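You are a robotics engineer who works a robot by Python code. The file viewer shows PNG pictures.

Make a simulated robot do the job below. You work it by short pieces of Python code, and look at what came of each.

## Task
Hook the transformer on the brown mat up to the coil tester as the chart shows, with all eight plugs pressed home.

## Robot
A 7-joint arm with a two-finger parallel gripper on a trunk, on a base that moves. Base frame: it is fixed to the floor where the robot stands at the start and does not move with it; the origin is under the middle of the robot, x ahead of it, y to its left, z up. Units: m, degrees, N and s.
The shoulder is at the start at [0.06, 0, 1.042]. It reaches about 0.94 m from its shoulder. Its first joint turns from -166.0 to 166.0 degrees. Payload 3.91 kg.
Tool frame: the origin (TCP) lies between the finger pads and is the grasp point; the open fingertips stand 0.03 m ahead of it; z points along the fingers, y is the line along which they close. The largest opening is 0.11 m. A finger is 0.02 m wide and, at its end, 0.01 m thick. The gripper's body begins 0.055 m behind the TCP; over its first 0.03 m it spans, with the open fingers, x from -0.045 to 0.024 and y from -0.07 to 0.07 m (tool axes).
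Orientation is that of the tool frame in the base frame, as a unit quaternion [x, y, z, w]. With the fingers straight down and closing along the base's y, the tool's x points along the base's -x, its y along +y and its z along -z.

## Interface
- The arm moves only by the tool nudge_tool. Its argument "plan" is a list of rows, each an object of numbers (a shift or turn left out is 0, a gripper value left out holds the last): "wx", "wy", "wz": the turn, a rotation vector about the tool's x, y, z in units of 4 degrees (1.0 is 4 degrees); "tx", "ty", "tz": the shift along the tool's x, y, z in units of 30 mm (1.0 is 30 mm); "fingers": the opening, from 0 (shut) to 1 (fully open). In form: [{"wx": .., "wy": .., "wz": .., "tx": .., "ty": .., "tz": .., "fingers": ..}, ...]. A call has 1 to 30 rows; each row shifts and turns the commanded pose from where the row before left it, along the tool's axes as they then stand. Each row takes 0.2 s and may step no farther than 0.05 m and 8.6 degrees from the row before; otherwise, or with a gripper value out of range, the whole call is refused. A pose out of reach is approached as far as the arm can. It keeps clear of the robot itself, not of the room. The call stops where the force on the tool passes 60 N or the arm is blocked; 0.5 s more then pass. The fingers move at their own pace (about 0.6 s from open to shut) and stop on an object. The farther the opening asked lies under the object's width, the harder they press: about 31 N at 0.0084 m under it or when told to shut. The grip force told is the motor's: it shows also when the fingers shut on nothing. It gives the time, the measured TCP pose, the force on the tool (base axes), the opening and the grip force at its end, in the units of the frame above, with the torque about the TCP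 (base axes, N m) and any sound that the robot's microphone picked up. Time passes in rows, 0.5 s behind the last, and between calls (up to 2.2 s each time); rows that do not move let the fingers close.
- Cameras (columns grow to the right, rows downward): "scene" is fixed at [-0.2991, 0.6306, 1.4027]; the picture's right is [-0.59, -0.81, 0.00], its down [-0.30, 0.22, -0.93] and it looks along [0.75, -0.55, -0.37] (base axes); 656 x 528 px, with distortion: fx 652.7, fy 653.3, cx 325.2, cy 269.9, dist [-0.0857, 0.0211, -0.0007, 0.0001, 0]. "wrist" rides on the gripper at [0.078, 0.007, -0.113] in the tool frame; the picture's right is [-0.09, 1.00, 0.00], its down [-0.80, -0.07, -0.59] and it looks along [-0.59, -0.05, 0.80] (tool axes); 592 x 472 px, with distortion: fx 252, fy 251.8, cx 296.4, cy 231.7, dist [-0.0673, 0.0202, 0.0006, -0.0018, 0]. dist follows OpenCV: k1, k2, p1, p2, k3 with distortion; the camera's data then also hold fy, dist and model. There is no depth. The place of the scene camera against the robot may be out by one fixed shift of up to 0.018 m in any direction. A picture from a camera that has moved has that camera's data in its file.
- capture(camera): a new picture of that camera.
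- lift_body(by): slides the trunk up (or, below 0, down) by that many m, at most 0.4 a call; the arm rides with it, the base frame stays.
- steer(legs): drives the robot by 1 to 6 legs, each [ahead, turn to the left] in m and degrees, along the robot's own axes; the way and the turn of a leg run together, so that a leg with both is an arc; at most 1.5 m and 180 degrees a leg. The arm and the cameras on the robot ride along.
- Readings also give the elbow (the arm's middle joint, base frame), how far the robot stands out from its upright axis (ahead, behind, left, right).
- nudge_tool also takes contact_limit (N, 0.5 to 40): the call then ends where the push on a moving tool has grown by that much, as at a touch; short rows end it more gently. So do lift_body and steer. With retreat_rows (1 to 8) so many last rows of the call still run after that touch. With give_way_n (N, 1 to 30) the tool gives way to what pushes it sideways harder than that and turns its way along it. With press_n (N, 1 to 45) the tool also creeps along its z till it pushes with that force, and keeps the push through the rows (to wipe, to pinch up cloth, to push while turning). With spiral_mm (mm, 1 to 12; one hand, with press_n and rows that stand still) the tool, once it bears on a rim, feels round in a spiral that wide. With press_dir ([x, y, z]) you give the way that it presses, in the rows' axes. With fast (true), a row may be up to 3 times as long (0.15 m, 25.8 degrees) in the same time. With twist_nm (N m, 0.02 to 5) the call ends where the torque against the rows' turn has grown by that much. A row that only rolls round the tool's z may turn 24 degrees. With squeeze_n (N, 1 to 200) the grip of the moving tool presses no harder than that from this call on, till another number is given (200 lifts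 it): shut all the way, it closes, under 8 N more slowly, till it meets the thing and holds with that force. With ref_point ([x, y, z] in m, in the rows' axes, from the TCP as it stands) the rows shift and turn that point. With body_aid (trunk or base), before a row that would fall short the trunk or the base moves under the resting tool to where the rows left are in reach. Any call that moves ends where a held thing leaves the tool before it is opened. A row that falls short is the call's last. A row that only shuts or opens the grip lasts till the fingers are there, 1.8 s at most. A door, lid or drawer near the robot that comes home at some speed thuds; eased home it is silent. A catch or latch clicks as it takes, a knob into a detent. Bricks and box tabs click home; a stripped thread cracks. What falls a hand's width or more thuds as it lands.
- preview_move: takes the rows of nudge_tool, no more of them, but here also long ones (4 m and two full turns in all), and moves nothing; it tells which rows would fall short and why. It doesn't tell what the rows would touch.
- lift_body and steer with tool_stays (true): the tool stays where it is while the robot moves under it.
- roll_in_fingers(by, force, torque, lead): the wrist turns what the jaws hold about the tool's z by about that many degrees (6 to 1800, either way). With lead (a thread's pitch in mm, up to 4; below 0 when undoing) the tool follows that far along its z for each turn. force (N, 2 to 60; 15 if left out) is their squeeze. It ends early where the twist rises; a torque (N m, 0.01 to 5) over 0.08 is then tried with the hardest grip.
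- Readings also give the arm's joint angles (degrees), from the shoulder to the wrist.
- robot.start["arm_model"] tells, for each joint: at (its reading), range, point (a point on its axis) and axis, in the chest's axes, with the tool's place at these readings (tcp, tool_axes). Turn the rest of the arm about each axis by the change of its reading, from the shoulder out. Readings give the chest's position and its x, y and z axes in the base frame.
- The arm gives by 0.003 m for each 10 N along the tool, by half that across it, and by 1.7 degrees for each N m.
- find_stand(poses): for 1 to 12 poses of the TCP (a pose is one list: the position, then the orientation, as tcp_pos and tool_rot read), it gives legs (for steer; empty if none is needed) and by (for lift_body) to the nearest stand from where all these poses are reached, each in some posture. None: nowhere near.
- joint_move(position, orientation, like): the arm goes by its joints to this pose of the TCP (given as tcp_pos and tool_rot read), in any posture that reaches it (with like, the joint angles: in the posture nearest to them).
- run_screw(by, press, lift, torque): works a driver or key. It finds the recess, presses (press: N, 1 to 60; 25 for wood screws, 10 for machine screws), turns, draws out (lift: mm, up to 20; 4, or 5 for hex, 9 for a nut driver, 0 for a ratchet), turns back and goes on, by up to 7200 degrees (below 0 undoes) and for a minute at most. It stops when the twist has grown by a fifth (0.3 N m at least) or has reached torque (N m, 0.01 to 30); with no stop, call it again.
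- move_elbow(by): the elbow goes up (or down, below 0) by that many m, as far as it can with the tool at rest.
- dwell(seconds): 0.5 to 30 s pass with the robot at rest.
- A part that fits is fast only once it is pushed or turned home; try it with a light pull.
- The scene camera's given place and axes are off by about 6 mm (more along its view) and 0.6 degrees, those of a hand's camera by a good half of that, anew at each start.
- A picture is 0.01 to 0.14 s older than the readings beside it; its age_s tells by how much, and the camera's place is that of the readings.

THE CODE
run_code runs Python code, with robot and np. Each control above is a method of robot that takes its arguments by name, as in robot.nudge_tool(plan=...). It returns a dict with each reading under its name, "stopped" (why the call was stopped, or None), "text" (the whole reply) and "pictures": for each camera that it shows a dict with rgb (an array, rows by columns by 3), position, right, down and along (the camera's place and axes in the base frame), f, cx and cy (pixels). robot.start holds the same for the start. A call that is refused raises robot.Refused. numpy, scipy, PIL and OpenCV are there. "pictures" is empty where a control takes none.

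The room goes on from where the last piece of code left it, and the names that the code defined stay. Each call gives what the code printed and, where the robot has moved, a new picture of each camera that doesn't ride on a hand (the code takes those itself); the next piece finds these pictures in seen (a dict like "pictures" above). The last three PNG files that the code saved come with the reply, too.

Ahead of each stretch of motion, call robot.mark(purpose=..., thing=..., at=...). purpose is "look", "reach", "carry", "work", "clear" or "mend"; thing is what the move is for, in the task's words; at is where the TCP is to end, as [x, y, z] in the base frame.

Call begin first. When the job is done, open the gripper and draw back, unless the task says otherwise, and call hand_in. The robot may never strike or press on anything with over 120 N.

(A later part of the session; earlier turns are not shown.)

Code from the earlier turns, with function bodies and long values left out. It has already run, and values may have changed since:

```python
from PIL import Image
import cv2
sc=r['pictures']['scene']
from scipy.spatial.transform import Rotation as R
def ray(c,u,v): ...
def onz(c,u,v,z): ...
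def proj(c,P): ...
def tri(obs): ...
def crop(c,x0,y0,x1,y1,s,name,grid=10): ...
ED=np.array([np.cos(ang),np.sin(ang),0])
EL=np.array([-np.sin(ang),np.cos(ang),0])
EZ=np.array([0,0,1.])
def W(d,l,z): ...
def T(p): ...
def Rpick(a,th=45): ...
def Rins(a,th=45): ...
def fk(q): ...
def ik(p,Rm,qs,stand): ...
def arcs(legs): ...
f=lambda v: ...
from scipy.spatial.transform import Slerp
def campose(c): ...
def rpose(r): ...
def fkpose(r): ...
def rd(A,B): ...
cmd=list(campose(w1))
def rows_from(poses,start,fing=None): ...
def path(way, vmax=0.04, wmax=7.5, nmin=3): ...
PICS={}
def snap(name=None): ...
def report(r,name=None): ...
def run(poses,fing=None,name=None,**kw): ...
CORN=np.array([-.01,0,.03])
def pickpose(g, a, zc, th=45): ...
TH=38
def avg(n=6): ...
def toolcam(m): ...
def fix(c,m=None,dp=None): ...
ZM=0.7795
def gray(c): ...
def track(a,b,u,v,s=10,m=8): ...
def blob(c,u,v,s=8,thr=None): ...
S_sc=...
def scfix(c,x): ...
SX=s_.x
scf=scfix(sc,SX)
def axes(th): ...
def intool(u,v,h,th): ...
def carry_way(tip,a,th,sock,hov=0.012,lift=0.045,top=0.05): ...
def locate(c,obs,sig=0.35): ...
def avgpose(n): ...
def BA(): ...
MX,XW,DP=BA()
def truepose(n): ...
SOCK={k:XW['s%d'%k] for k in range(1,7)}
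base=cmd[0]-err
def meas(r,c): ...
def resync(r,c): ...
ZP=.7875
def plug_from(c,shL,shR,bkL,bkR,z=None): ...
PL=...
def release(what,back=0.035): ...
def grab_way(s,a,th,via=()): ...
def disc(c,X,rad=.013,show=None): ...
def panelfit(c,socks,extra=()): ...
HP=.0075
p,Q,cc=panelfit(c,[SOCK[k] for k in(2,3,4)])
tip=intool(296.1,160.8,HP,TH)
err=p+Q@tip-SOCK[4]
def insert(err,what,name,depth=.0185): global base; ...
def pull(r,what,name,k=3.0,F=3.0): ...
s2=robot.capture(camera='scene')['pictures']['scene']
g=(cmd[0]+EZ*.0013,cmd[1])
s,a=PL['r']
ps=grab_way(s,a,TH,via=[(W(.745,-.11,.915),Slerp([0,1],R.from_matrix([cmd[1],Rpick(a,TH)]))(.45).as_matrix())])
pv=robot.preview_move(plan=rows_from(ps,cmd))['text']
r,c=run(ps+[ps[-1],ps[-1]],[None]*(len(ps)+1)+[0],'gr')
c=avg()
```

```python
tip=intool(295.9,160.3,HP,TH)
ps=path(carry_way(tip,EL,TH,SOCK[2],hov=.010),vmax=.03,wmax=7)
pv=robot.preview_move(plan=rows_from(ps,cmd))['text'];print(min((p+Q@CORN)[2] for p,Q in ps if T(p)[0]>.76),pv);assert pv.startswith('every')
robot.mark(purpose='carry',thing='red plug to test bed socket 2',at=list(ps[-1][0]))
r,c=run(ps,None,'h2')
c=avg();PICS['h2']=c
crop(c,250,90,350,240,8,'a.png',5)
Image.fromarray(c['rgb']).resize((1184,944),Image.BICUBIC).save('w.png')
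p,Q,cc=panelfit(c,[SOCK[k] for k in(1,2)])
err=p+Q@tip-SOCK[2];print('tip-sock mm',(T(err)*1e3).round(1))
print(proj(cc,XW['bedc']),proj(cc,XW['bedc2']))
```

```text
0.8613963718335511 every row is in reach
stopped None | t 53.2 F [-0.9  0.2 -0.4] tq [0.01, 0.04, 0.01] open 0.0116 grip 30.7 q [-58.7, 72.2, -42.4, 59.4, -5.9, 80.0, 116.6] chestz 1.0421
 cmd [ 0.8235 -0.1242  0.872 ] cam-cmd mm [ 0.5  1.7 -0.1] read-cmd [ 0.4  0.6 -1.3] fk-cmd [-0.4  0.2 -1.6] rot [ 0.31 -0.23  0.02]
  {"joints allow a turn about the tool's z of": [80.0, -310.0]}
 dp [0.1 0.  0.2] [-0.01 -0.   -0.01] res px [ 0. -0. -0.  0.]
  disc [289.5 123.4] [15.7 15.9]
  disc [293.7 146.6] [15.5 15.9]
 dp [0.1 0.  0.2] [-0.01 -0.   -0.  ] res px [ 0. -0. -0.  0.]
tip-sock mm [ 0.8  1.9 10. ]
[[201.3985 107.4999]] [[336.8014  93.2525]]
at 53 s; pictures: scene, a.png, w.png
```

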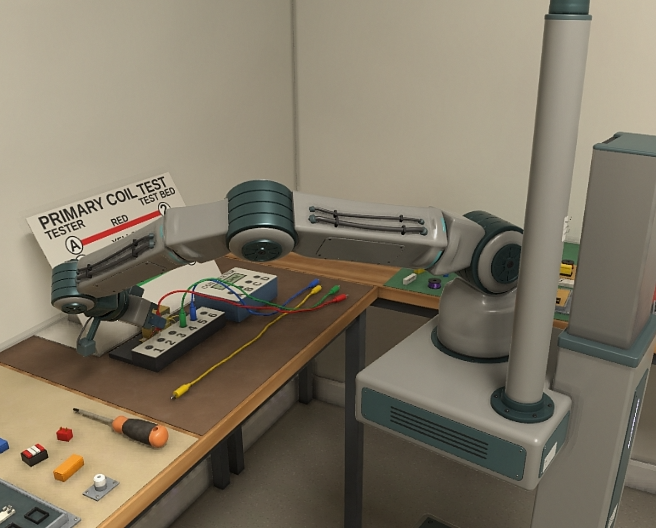

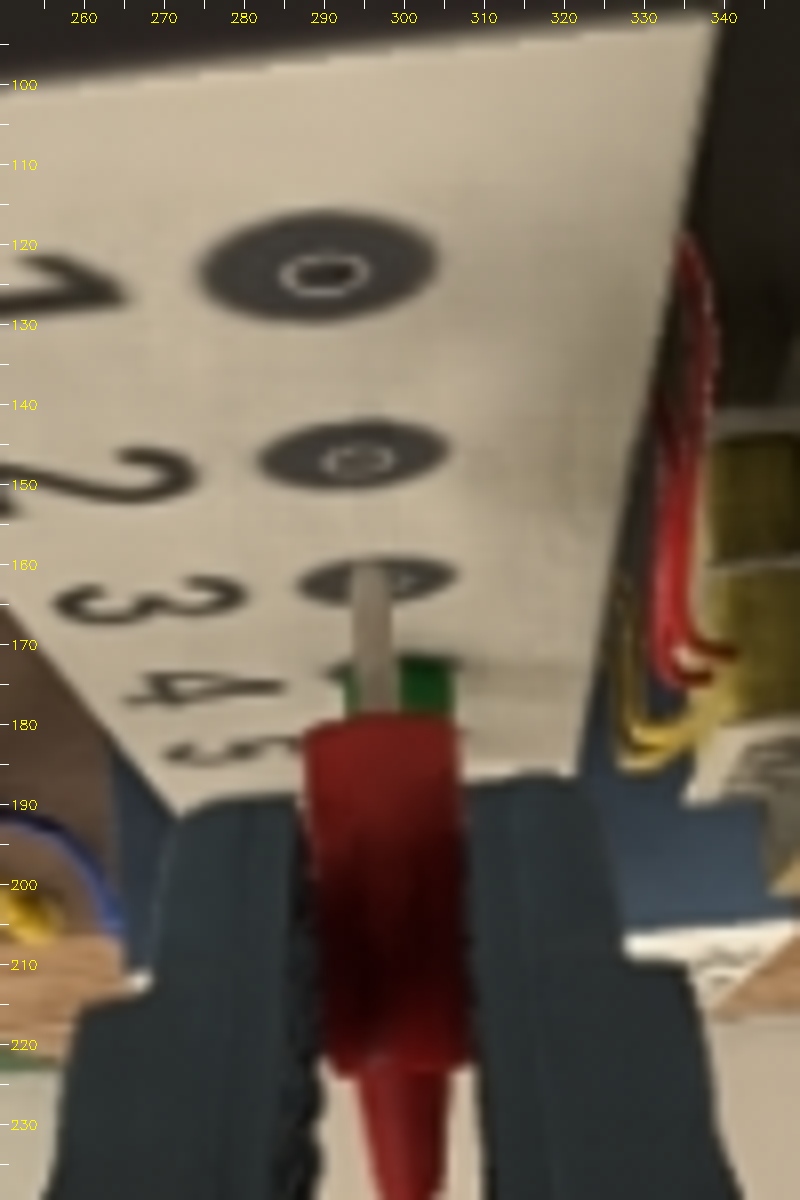

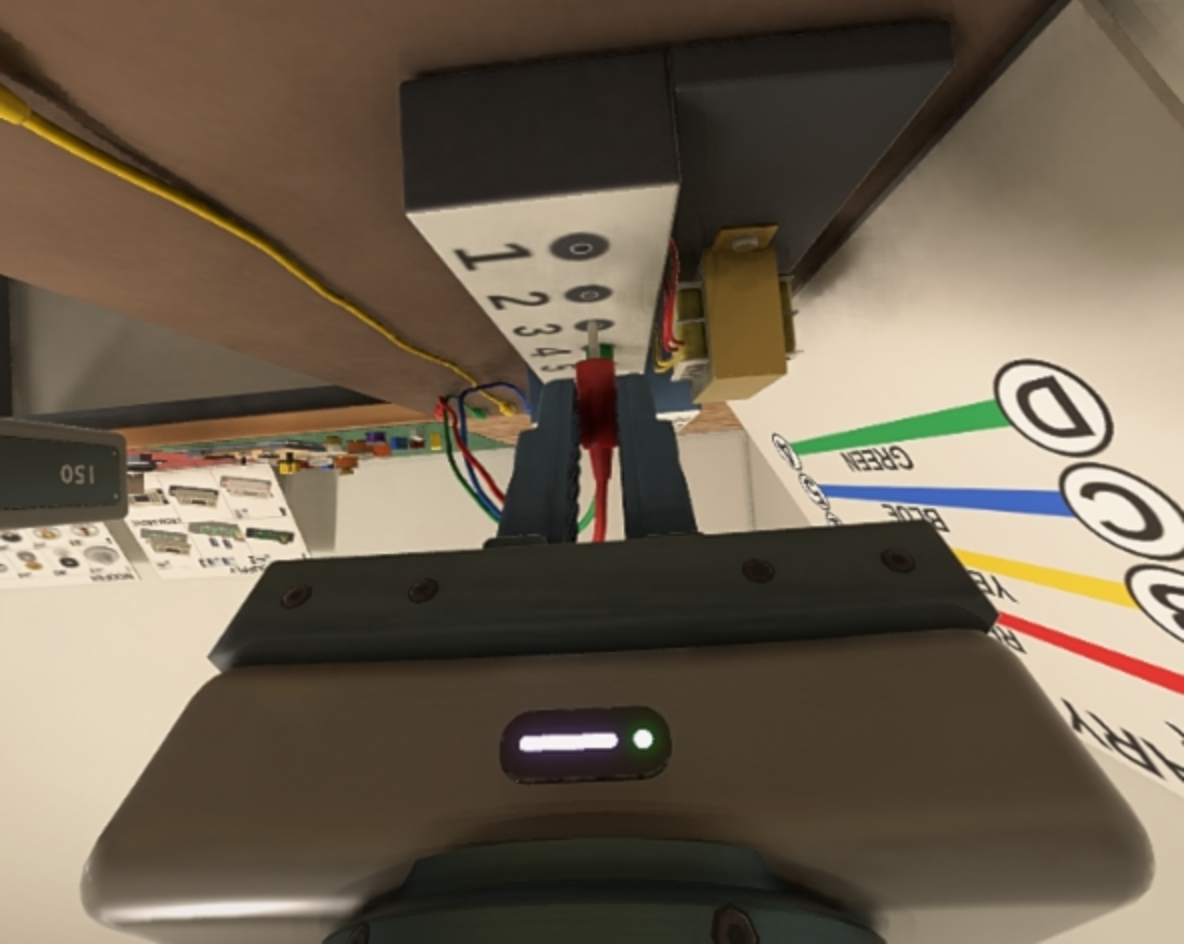

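```python
def strip(names,name='a.png',box=(280,152,316,245),s=11):
    ims=[]
    for n in names:
        a=PICS[n]['rgb'][box[1]:box[3],box[0]:box[2]].astype(float);a=255*(a/np.percentile(a,99.5)).clip(0,1)**.7
        a=cv2.resize(a.astype(np.uint8),None,fx=s,fy=s,interpolation=cv2.INTER_CUBIC)
        for y in range(155,box[3],5):
            Y=int((y-box[1]+.5)*s);cv2.line(a,(0,Y),(25,Y),(255,255,255),1);cv2.putText(a,str(y),(28,Y+4),0,.4,(255,255,0),1)
        for x in range(285,box[2],5):
            X=int((x-box[0]+.5)*s);cv2.line(a,(X,0),(X,14),(255,255,255),1);cv2.putText(a,str(x),(X-12,26),0,.4,(255,255,0),1)
        ims.append(a)
    Image.fromarray(np.hstack(ims)).save(name)
strip(['gr','h2','gg','h4'])
crop(c,190,80,350,120,9,'b.png',5)
```

```text
at 53 s; pictures: a.png, b.png
```

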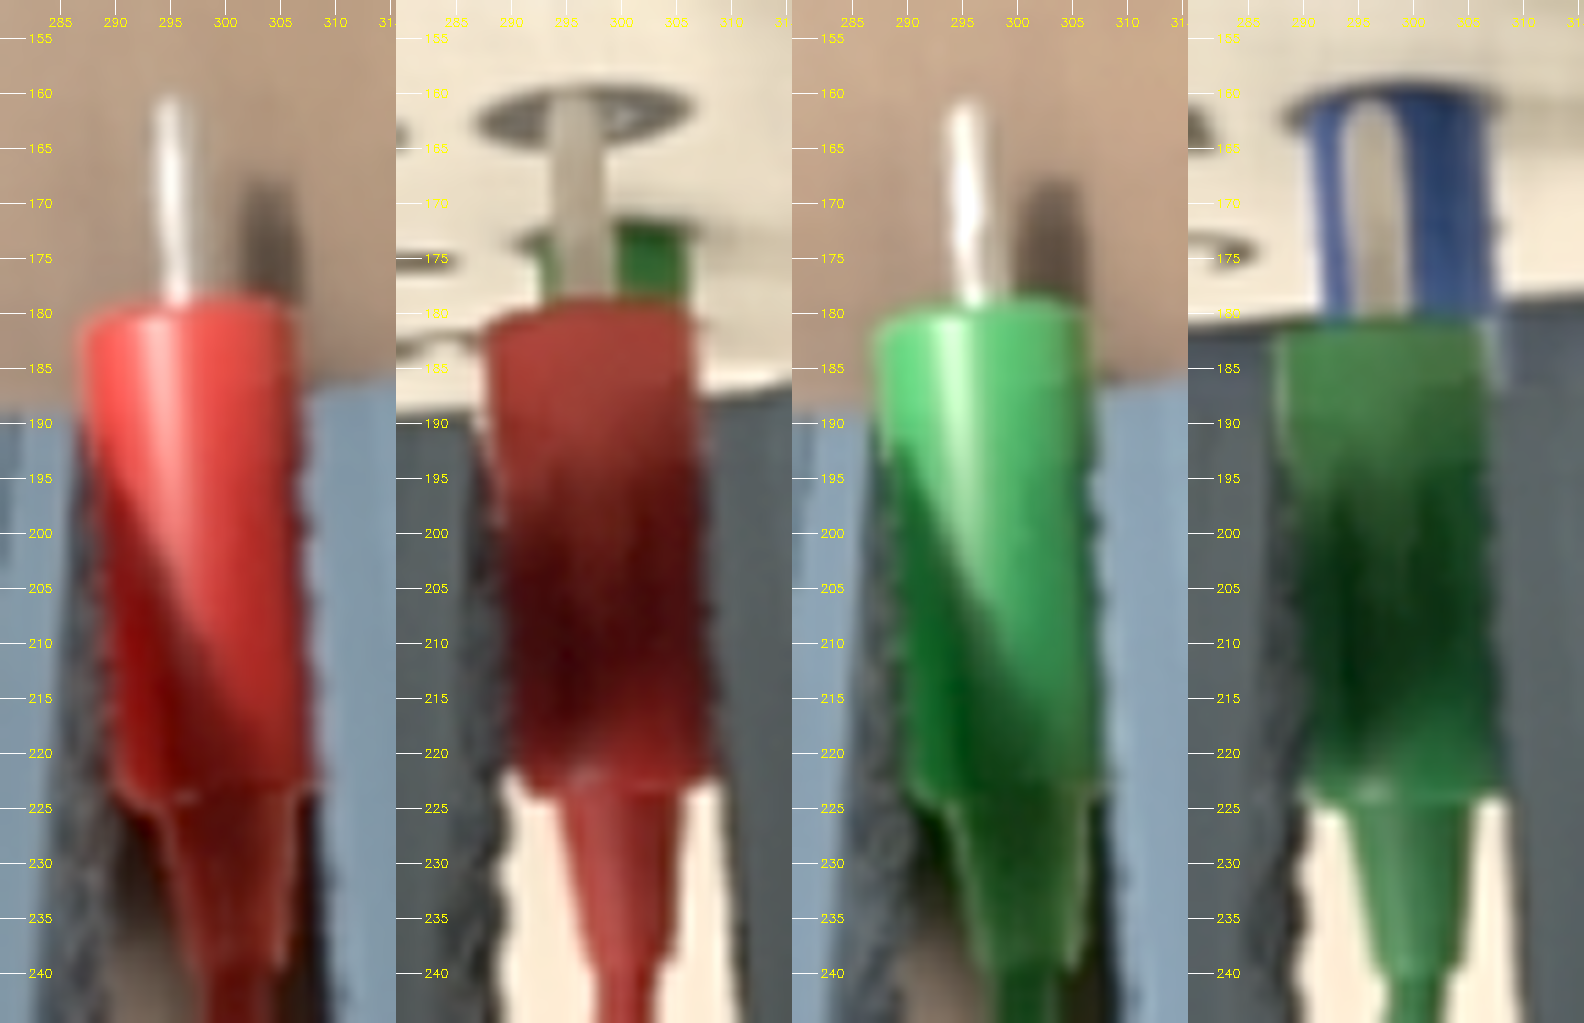

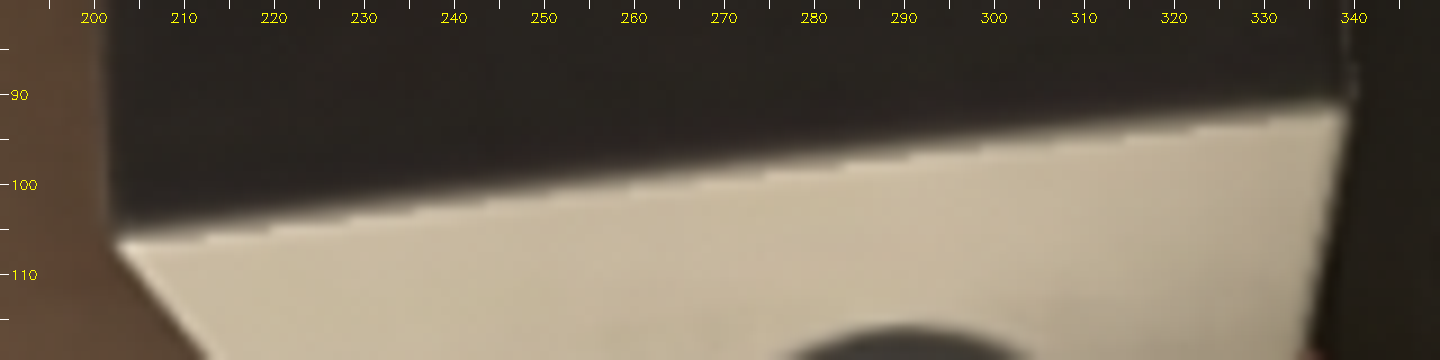

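```python
tip=intool(295.9,159.8,HP,TH)
p,Q,cc=panelfit(c,[SOCK[k] for k in(1,2)],extra=[(XW['bedc'],(202.3,106.5)),(XW['bedc2'],(339.2,92.1))])
err=p+Q@tip-SOCK[2];print('tip-sock mm',(T(err)*1e3).round(1))
assert abs(T(err)[1]-.0008)<.0008
r,c=insert(err,'red plug into test bed socket 2','i2',depth=.019)
assert r['stopped'] is None and r.get('heard')=='snap'
r,c=pull(r,'red plug in socket 2','p2',k=2.15)
s2=robot.capture(camera='scene')['pictures']['scene']
print(track(sc,s2,178,392))
crop(s2,130,240,370,420,5,'b.png')
```

```text
dp [-0.4 -1.  -0. ] [ 0.14 -0.12  0.42] res px [ 0.9 -0.4  0.4 -0.  -0.4  0.  -0.6  0.4]
  disc [289.5 123.4] [15.6 15.8]
  disc [293.7 146.6] [15.4 15.8]
 dp [-0.4 -1.  -0. ] [ 0.14 -0.12  0.42] res px [ 0.9 -0.4  0.4 -0.  -0.4  0.  -0.6  0.4]
tip-sock mm [0.5 1.  9.4]
stopped None | t 56.1 F [ 2.1  0.9 11.6] tq [-0.19, -0.19, 0.09] open 0.0116 grip 31.2 q [-58.5, 74.6, -42.0, 58.8, -5.7, 78.8, 118.0] chestz 1.0423
 cmd [ 0.8229 -0.1252  0.8436] cam-cmd mm [ 1.5 -0.1  5. ] read-cmd [ 0.6 -0.1  3.5] fk-cmd [0.3 0.5 3.6] rot [-0.21 -0.54  0.25]
  {'mean force': [1.53, 1.33, 12.18], "joints allow a turn about the tool's z of": [80.0, -310.0], 'heard': 'snap'}
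 measured vs mouth mm [  0.8   0.1 -15. ]
stopped None | t 57.2 F [ 2.8  0.  -1.6] tq [0.01, -0.11, 0.05] open 0.0116 grip 31.3 q [-58.5, 74.1, -41.9, 59.3, -5.5, 78.4, 117.7] chestz 1.0423
 cmd [ 0.8229 -0.1252  0.8507] cam-cmd mm [ 0.  -0.3 -0.9] read-cmd [ 0.8 -0.4 -3.4] fk-cmd [ 0.9  0.1 -2.6] rot [ 0.3  -0.38  0.2 ]
  {'mean force': [2.58, 1.31, -1.28], "joints allow a turn about the tool's z of": [80.0, -310.0]}
(array([0., 0.]), 0.9679778814315796)
at 57 s; pictures: scene, a.png, b.png
```

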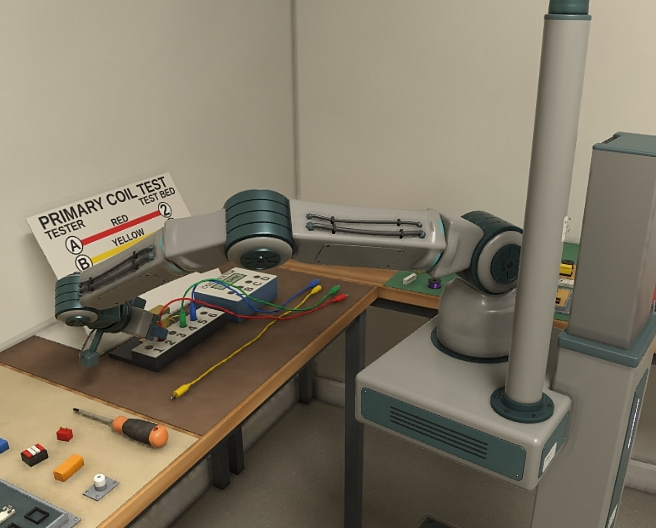

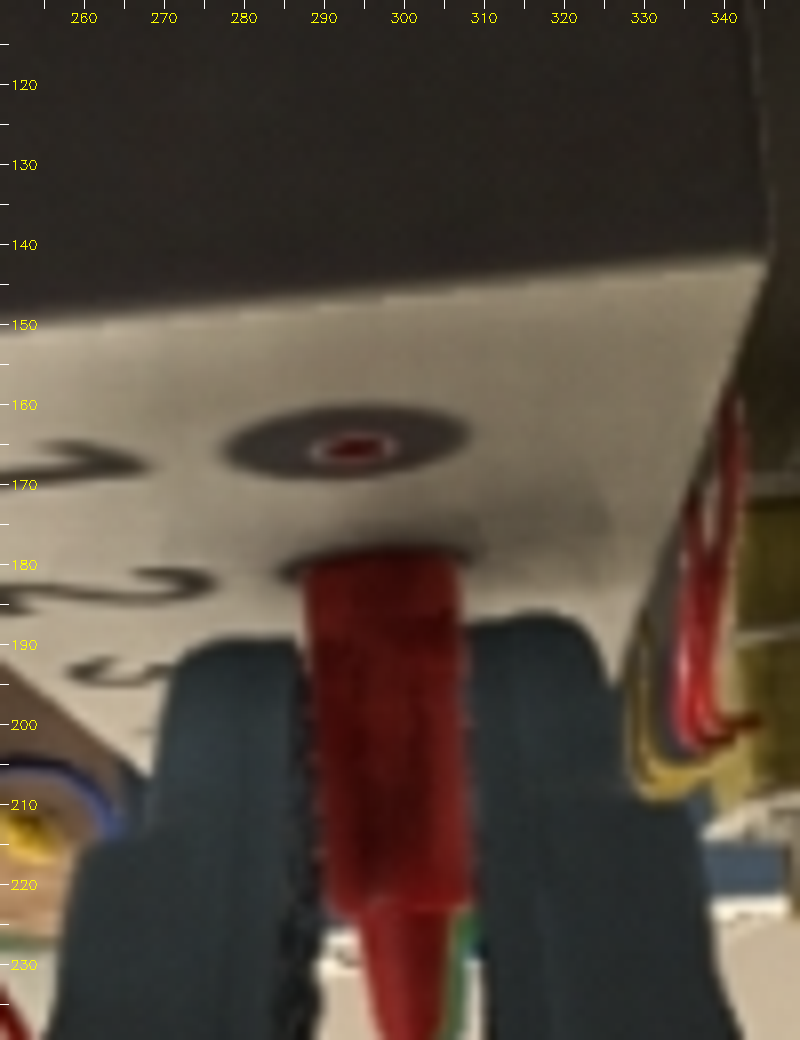

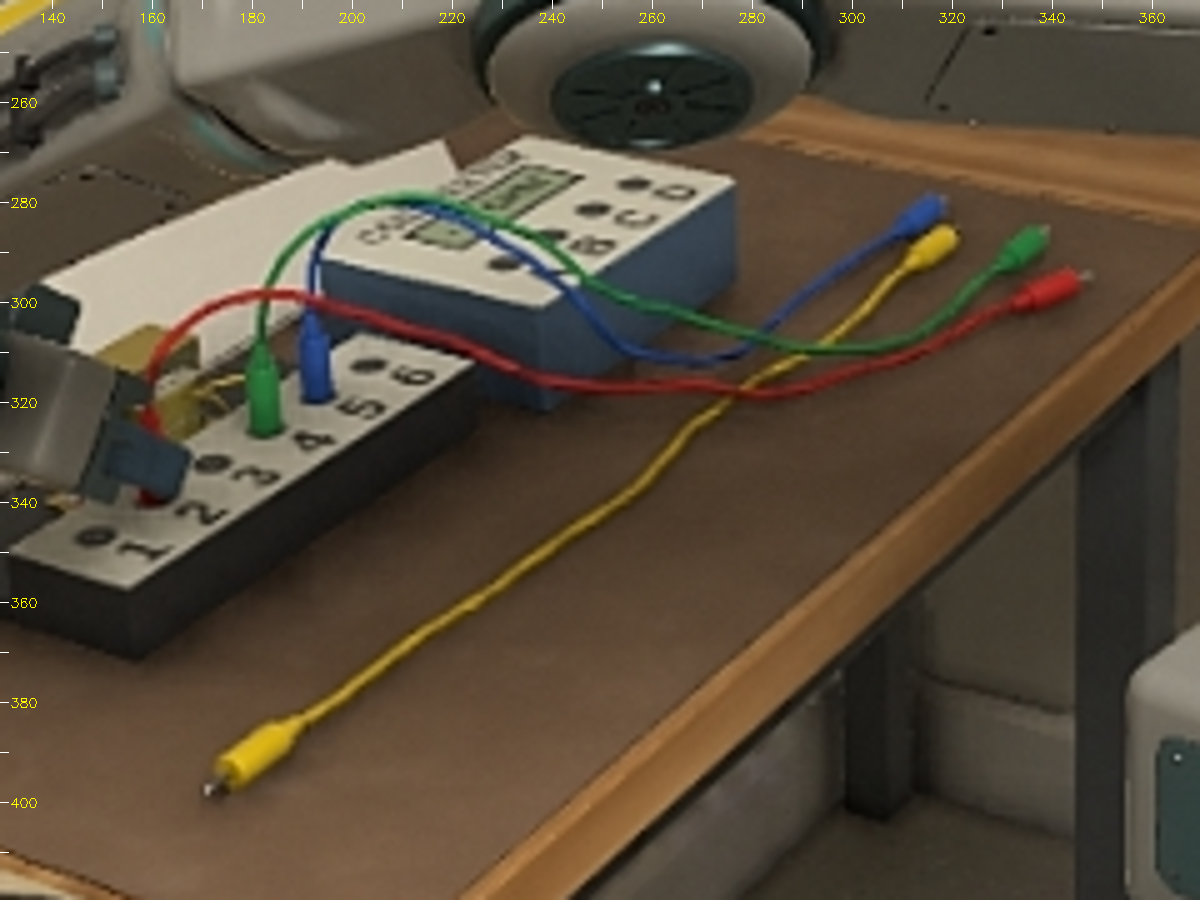

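```python
r,c=release('red plug in socket 2');PICS['c2']=c
crop(c,220,90,380,260,6,'b.png',5)
s,a=PL['y'];ps=grab_way(s,a,TH,via=[(W(.77,-.075,.905),Slerp([0,1],R.from_matrix([cmd[1],Rpick(a,TH)]))(.45).as_matrix())])
pv=robot.preview_move(plan=rows_from(ps,cmd))['text'];print(pv);assert pv.startswith('every')
robot.mark(purpose='reach',thing='yellow lead, test bed plug',at=list(ps[-1][0]))
r,c=run(ps+[ps[-1],ps[-1]],[None]*(len(ps)+1)+[0],'gy')
c=avg();PICS['gy']=c
crop(c,255,150,345,260,10,'a.png',5)
```

```text
stopped None | t 58.7 F [0.4 0.4 0. ] tq [-0.02, -0.01, 0.01] open 0.0267 grip 0.1 q [-59.0, 73.9, -41.8, 54.5, -5.5, 84.1, 117.2] chestz 1.0424
 cmd [ 0.8229 -0.0977  0.8722] cam-cmd mm [-1.  -0.4 -1.2] read-cmd [-1.4 -2.2 -1.5] fk-cmd [-1.5 -0.7 -1.6] rot [0.07 0.01 0.24]
  {"joints allow a turn about the tool's z of": [70.0, -310.0]}
every row is in reach
stopped None | t 63.0 F [1.  0.2 1.5] tq [0.05, 0.01, -0.02] open 0.0114 grip 30.9 q [-12.3, 46.8, 12.5, 111.3, 64.9, 31.6, 41.7] chestz 1.0424
 cmd [ 0.7035 -0.0723  0.8108] cam-cmd mm [0.3 0.6 0.9] read-cmd [ 1.3 -0.2 -1.1] fk-cmd [-0.2 -0.1 -1. ] rot [ 0.17  0.08 -0.02]
  {'mean force': [0.33, -0.06, 0.84], "joints allow a turn about the tool's z of": [140.0, -320.0]}
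at 63 s; pictures: scene, b.png, a.png
```

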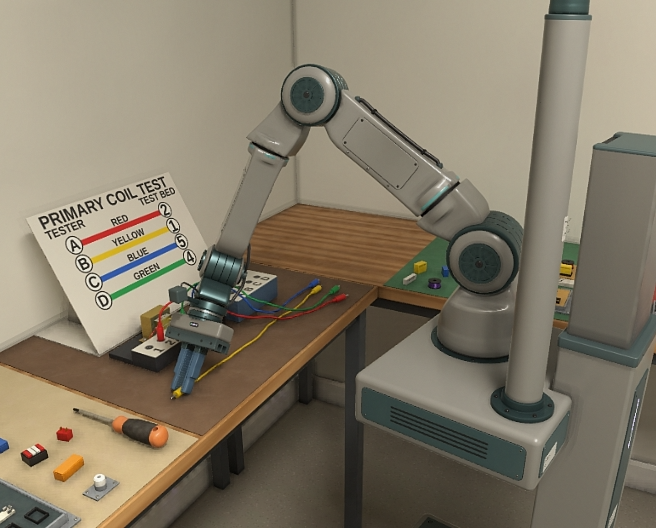

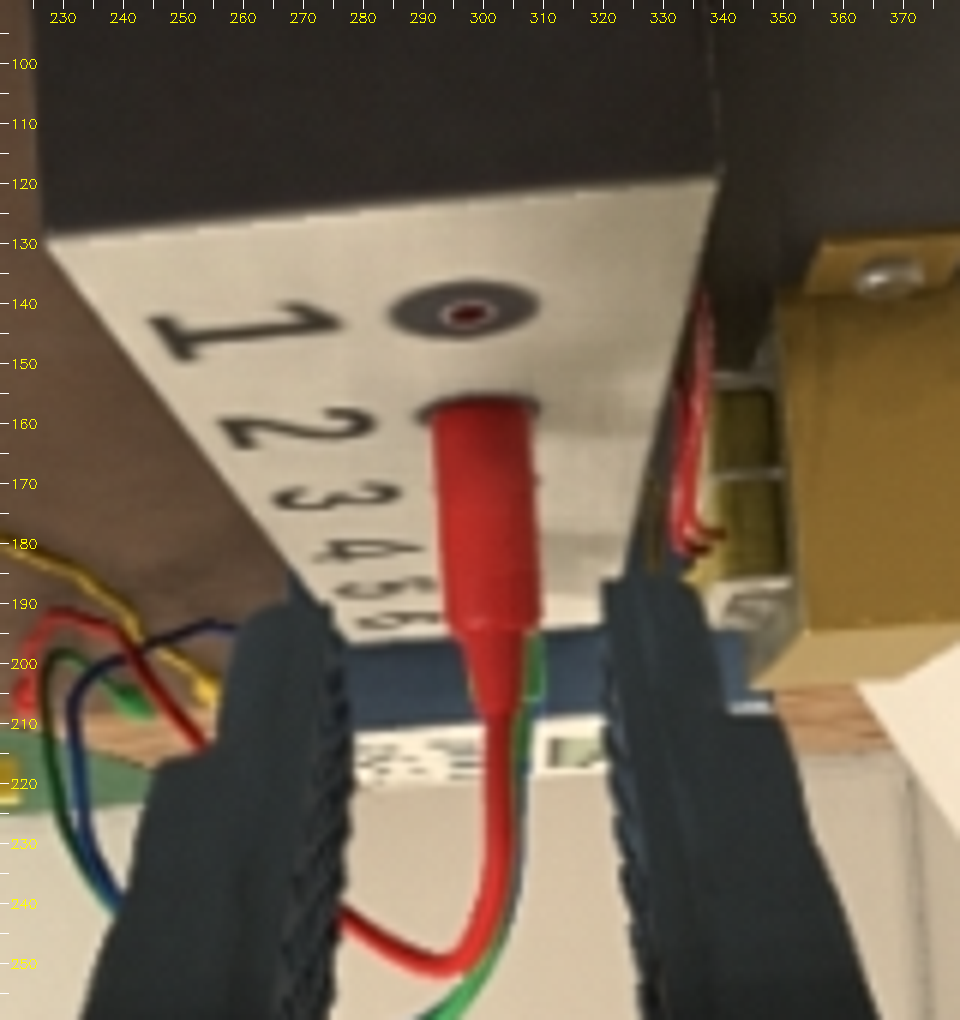

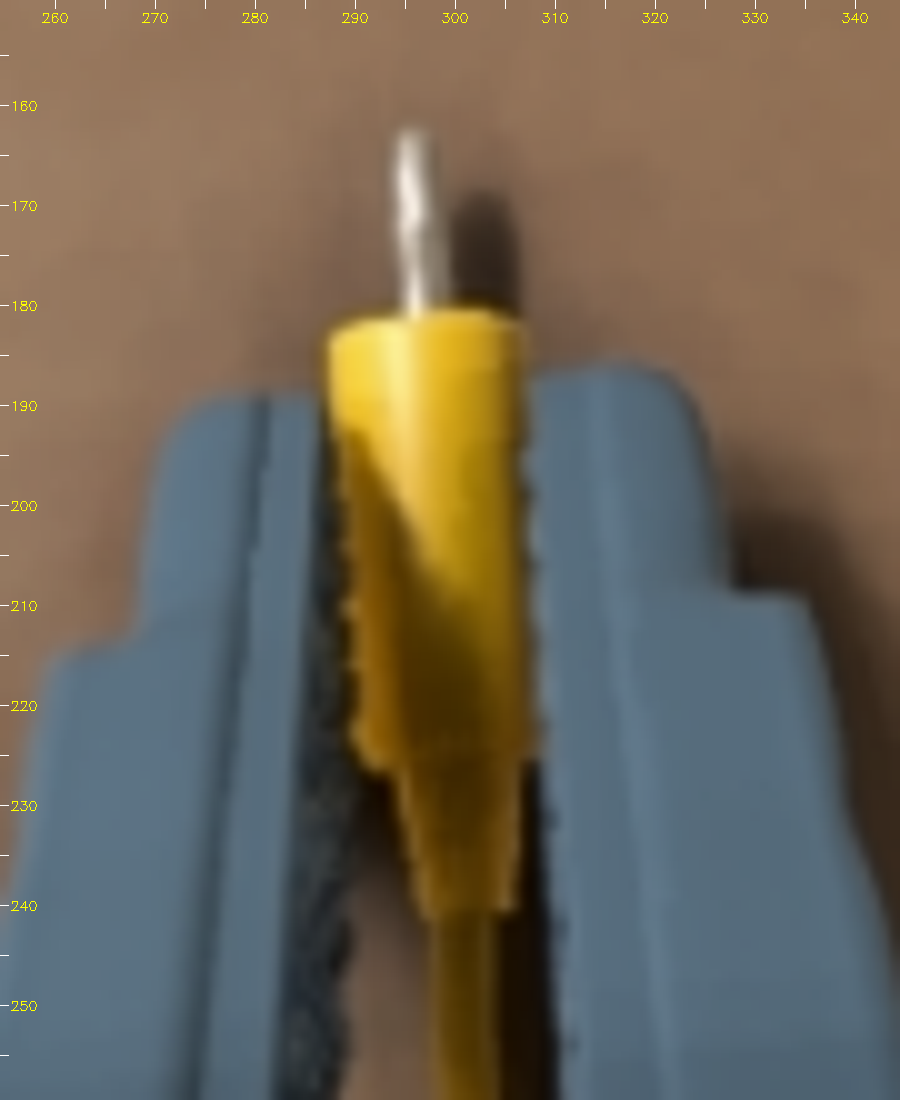

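```python
tip=intool(296.1,162,HP,TH)
ps=path(carry_way(tip,EL,TH,SOCK[1],hov=.010,top=.04,lift=.04),vmax=.03,wmax=7)
pv=robot.preview_move(plan=rows_from(ps,cmd))['text'];print(min((p+Q@CORN)[2] for p,Q in ps if T(p)[0]>.755),pv);assert pv.startswith('every')
robot.mark(purpose='carry',thing='yellow plug to test bed socket 1',at=list(ps[-1][0]))
r,c=run(ps,None,'h1')
c=avg();PICS['h1']=c
crop(c,215,100,350,240,8,'b.png',5)
strip(['gy','h1'])
p,Q,cc=panelfit(c,[SOCK[1]])
err=p+Q@tip-SOCK[1];print('tip-sock mm',(T(err)*1e3).round(1))
print(proj(cc,XW['bedc']),proj(cc,XW['bedc2']))
```

```text
0.8602543660700718 every row is in reach
stopped None | t 66.6 F [-0.8  0.7  0. ] tq [0.0, -0.02, -0.02] open 0.0114 grip 30.9 q [-58.6, 74.6, -41.1, 52.4, -5.6, 85.4, 118.0] chestz 1.0424
 cmd [ 0.8234 -0.0902  0.8708] cam-cmd mm [-1.8 -0.2  0.5] read-cmd [-0.7  0.3 -0.5] fk-cmd [-1.1 -0.7 -2. ] rot [ 0.22 -0.38 -0.04]
  {"joints allow a turn about the tool's z of": [70.0, -310.0]}
 dp [ 0.9  0.5 -1.5] [ 0.01 -0.01  0.  ] res px [ 0. -0.]
  disc [296.  148.9] [15.6 15.8]
 dp [ 0.9  0.5 -1.5] [ 0.01 -0.01  0.  ] res px [ 0. -0.]
tip-sock mm [-0.6  0.5  9. ]
[[228.1552 140.2935]] [[333.7343 129.8636]]
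at 67 s; pictures: scene, b.png, a.png
```

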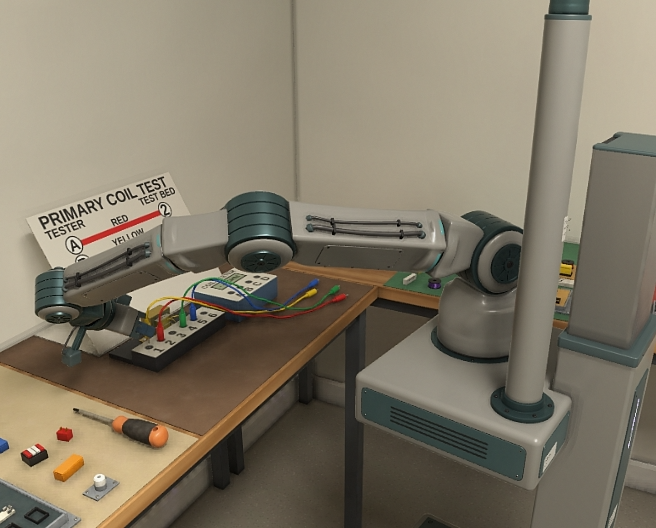

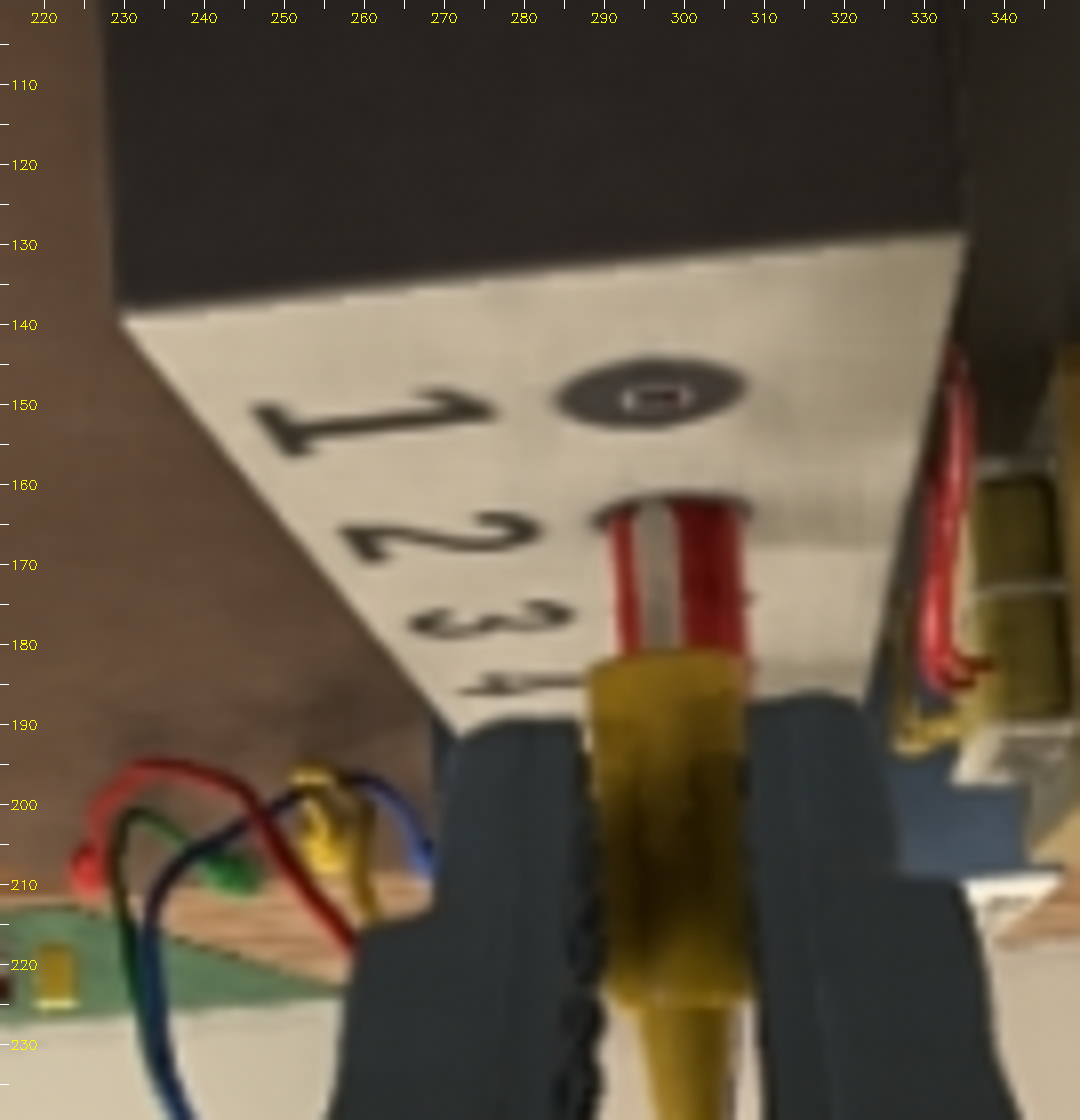

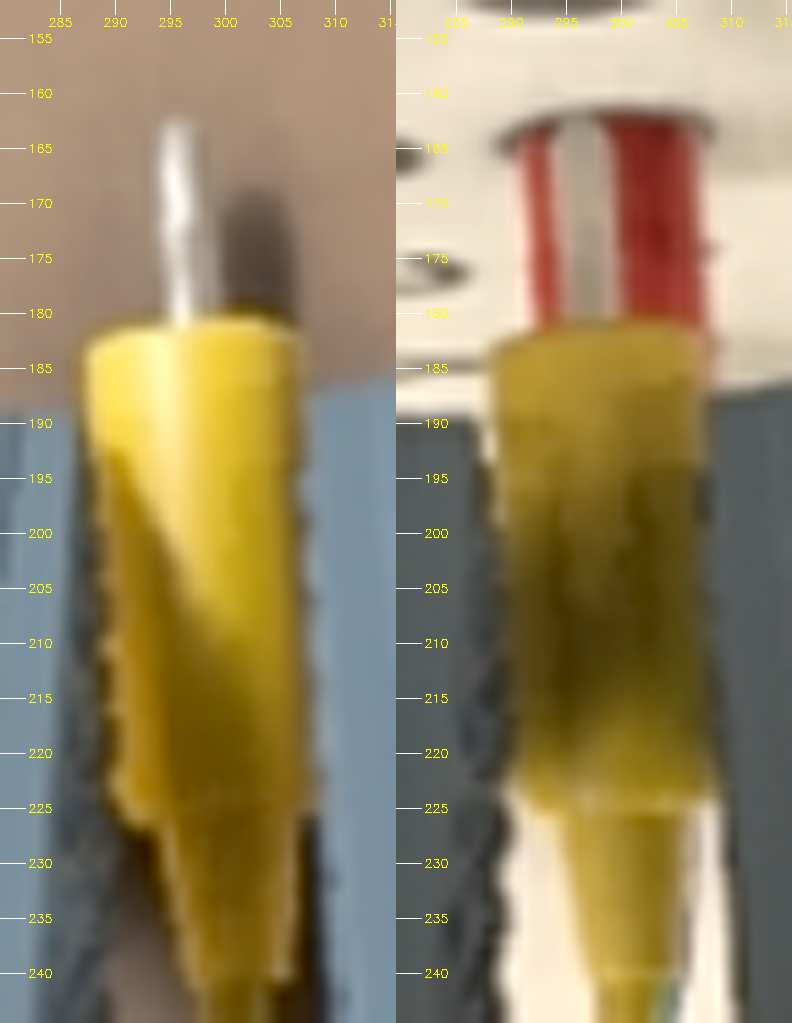

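```python
err=W(-.0008,0.0,.009)
r,c=insert(err,'yellow plug into test bed socket 1','i1',depth=.019)
assert r['stopped'] is None and r.get('heard')=='snap'
r,c=pull(r,'yellow plug in socket 1','p1',k=1.9)
def savg(n=6):
    cs=[robot.capture(camera='scene')['pictures']['scene'] for i in range(n)]
    c=dict(cs[-1]);c['rgb']=np.mean([x['rgb'] for x in cs],0).round().astype(np.uint8);return scfix(c,SX)
s2=savg()
crop(s2,130,250,370,380,6,'b.png')
```

```text
stopped None | t 69.6 F [-1.9  2.1 11.6] tq [-0.21, 0.05, -0.11] open 0.0114 grip 30.8 q [-57.8, 77.4, -40.6, 50.1, -5.2, 85.4, 119.1] chestz 1.043
 cmd [ 0.8242 -0.0902  0.8428] cam-cmd mm [0.7 0.9 4.9] read-cmd [0.3 0.9 3.4] fk-cmd [0.2 0.9 4.1] rot [-0.05 -0.26 -0.06]
  {'mean force': [-3.47, 0.81, 11.66], "joints allow a turn about the tool's z of": [70.0, -310.0], 'heard': 'snap'}
 measured vs mouth mm [  0.4   0.9 -14.9]
stopped None | t 70.7 F [-1.4  1.8 -4.2] tq [0.13, 0.16, -0.06] open 0.0114 grip 31.0 q [-57.9, 76.7, -40.4, 51.1, -4.9, 84.7, 118.9] chestz 1.0437
 cmd [ 0.8242 -0.0902  0.8506] cam-cmd mm [-0.8  0.4 -3.1] read-cmd [ 0.4  0.5 -4. ] fk-cmd [-0.6 -0.3 -2.8] rot [ 0.57 -0.08 -0.09]
  {'mean force': [-1.96, 0.61, -4.4], "joints allow a turn about the tool's z of": [70.0, -310.0]}
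at 71 s; pictures: scene, a.png, b.png
```

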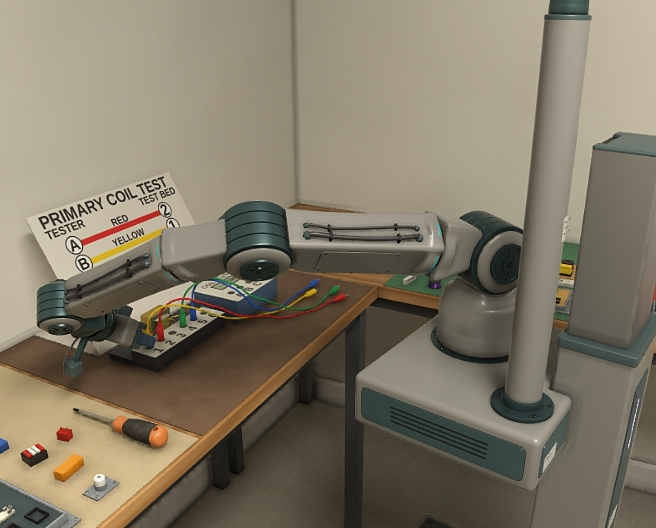

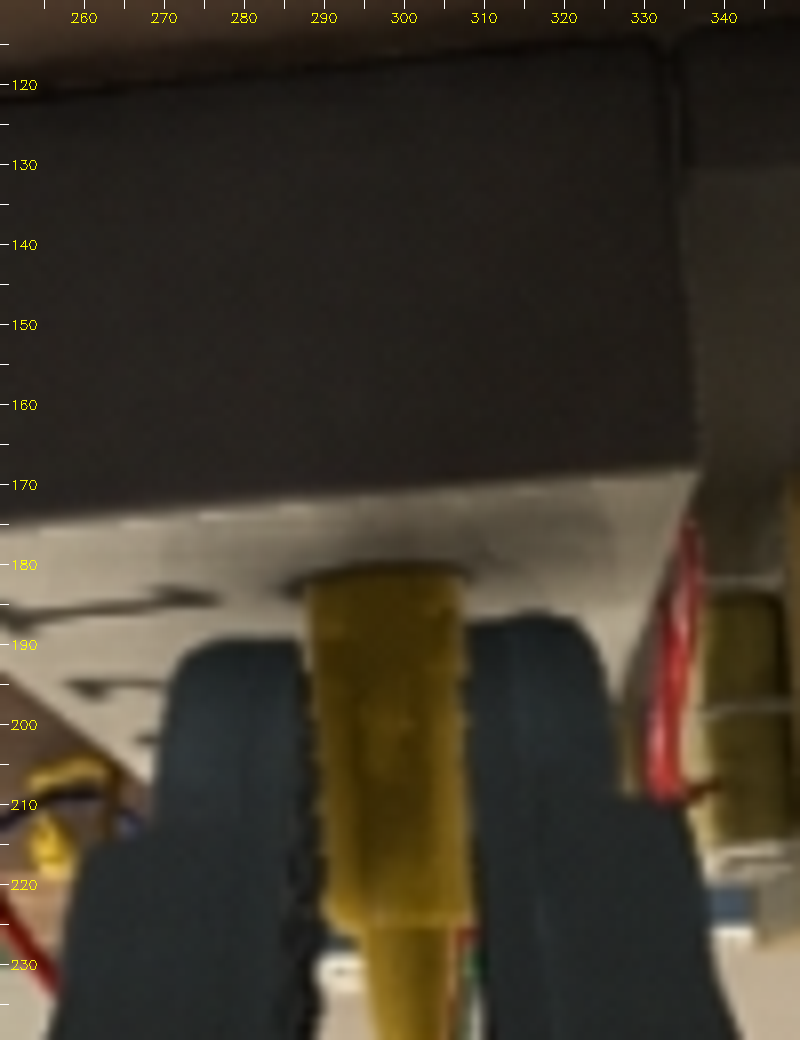

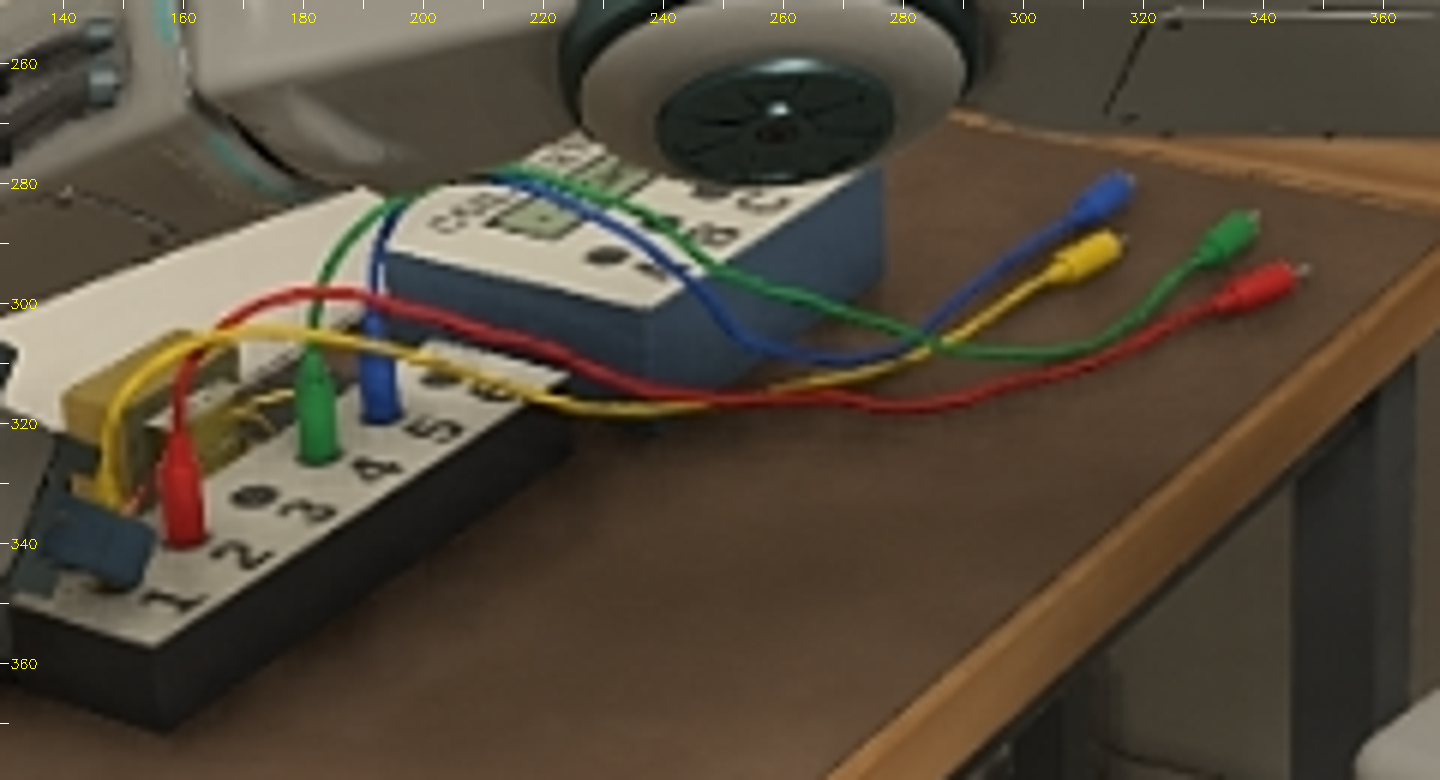

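```python
crop(s2,290,270,360,310,18,'a.png',5)
RP={}
for k,(b,s_) in dict(r=((336,299),(344.6,295.7)),g=((331.3,291.2),(336.8,286.9)),y=((308,294.2),(314.8,290.4)),b=((310.4,284.8),(316.3,280.7))).items():
    B=onz(s2,*b,ZP);S=onz(s2,*s_,ZP);a=(S-B)/np.linalg.norm(S-B);RP[k]=(S,a);print(k,T(S),T(a),np.linalg.norm(S-B))
ZT=.8295
TS={k:onz(scf,*S_sc[k],ZT) for k in 'ABCD'}
for k in TS: print(k,T(TS[k]))
for uv in((237.8,301),(276.5,275.7),(193.8,291),(235,266.5)): print(T(onz(scf,*uv,ZT)))
```

```text
r [ 0.6278 -0.5527  0.7875] [-0.3469 -0.9379  0.    ] 0.027194892758682514
g [ 0.6674 -0.5909  0.7875] [ 0.0002 -1.      0.    ] 0.028737373267113016
y [ 0.7045 -0.5489  0.7875] [-0.1325 -0.9912  0.    ] 0.026865764548632202
b [ 0.7298 -0.6029  0.7875] [-0.0171 -0.9999  0.    ] 0.028951606259961273
A [ 0.8184 -0.3726  0.8295]
B [ 0.8184 -0.4066  0.8295]
C [ 0.8184 -0.4411  0.8295]
D [ 0.8184 -0.4752  0.8295]
[ 0.7775 -0.3411  0.8295]
[ 0.7787 -0.4999  0.8295]
[ 0.8962 -0.3412  0.8295]
[ 0.9003 -0.5053  0.8295]
at 71 s; pictures: a.png
```

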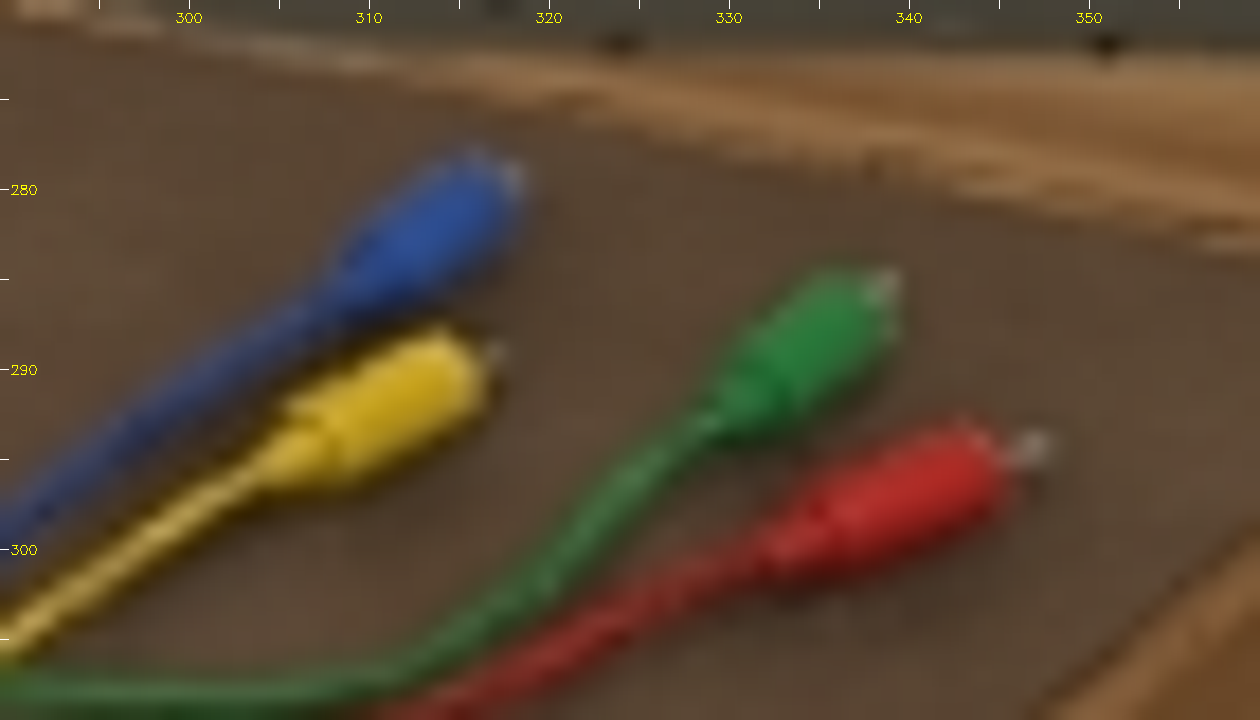

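```python
r,c=release('yellow plug in socket 1');PICS['c1']=c
crop(c,220,90,380,260,6,'b.png',5)
TH2=33
s,a=RP['r'];hov=pickpose(s-a*.022,a,ZM+.05,TH2)
zt=-EL*np.sin(np.radians(40))-EZ*np.cos(np.radians(40));xt=-ED;Rm=np.stack([xt,np.cross(zt,xt),zt],1)
def sl(A,B,f): return Slerp([0,1],R.from_matrix([A,B]))(f).as_matrix()
way=[tuple(cmd),(W(.775,-.075,.945),sl(cmd[1],Rm,.3)),(W(.68,-.29,.99),Rm),(W(.64,-.49,.93),sl(Rm,hov[1],.7)),hov]
ps=path(way,vmax=.04,wmax=7.7);print(len(ps))
for p,Q in ps: print(T(p+Q@CORN),T(p+Q@[.09,0,-.108]),min((p+Q@[x,y,-.055])[2] for x in(-.045,.024) for y in(-.06,.06)).round(3))
print(robot.preview_move(plan=rows_from(ps,cmd))['text'])
```

```text
stopped None | t 72.7 F [-0.2  0.9  0.3] tq [0.01, -0.01, -0.02] open 0.0264 grip 0.0 q [-58.0, 77.1, -40.4, 45.0, -5.2, 90.4, 118.4] chestz 1.0438
 cmd [ 0.8242 -0.0626  0.8721] cam-cmd mm [-0.1 -1.  -1.8] read-cmd [-0.6 -0.5 -1.8] fk-cmd [-0.9 -1.4 -1.3] rot [ 0.13 -0.16  0.4 ]
  {"joints allow a turn about the tool's z of": [60.0, -310.0]}
23
[ 0.8219 -0.0924  0.866 ] [0.8192 0.0778 0.8726] 0.891
[ 0.815  -0.0929  0.8793] [0.8042 0.0769 0.8876] 0.902
[ 0.8037 -0.0951  0.9006] [0.7797 0.0732 0.9124] 0.92
[ 0.7905 -0.0993  0.9215] [0.7514 0.0657 0.9391] 0.937
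[ 0.778  -0.1046  0.9339] [0.7249 0.0554 0.9587] 0.947
[ 0.7655 -0.117   0.9423] [0.6996 0.0366 0.9757] 0.954
[ 0.7527 -0.1377  0.9498] [0.6758 0.0082 0.9927] 0.962
[ 0.7399 -0.1648  0.9561] [ 0.6539 -0.0277  1.0096] 0.968
[ 0.7274 -0.1962  0.9612] [ 0.6343 -0.0689  1.0259] 0.975
[ 0.7154 -0.2298  0.9649] [ 0.6175 -0.1131  1.0413] 0.981
[ 0.7042 -0.2636  0.967 ] [ 0.6038 -0.1581  1.0554] 0.987
[ 0.6942 -0.2957  0.9674] [ 0.5935 -0.2016  1.0677] 0.992
[ 0.6853 -0.3251  0.9656] [ 0.5863 -0.2436  1.0778] 0.992
[ 0.6764 -0.3578  0.9601] [ 0.5809 -0.2896  1.0837] 0.987
[ 0.6674 -0.3924  0.9513] [ 0.5781 -0.3374  1.0856] 0.979
[ 0.659  -0.4266  0.9399] [ 0.5781 -0.3843  1.0838] 0.97
[ 0.6517 -0.4581  0.9266] [ 0.5814 -0.4277  1.0789] 0.959
[ 0.6459 -0.4843  0.9121] [ 0.5881 -0.4649  1.0712] 0.948
[ 0.6422 -0.5031  0.8966] [ 0.5985 -0.4935  1.061 ] 0.936
[ 0.6392 -0.5174  0.8739] [ 0.6111 -0.516   1.042 ] 0.918
[ 0.637  -0.5267  0.8499] [ 0.6226 -0.5311  1.0197] 0.899
[ 0.6358 -0.5309  0.8346] [ 0.6299 -0.5382  1.0048] 0.886
[ 0.6354 -0.5321  0.8295] [ 0.6324 -0.5402  0.9997] 0.882
every row is in reach
at 73 s; pictures: scene, b.png
```

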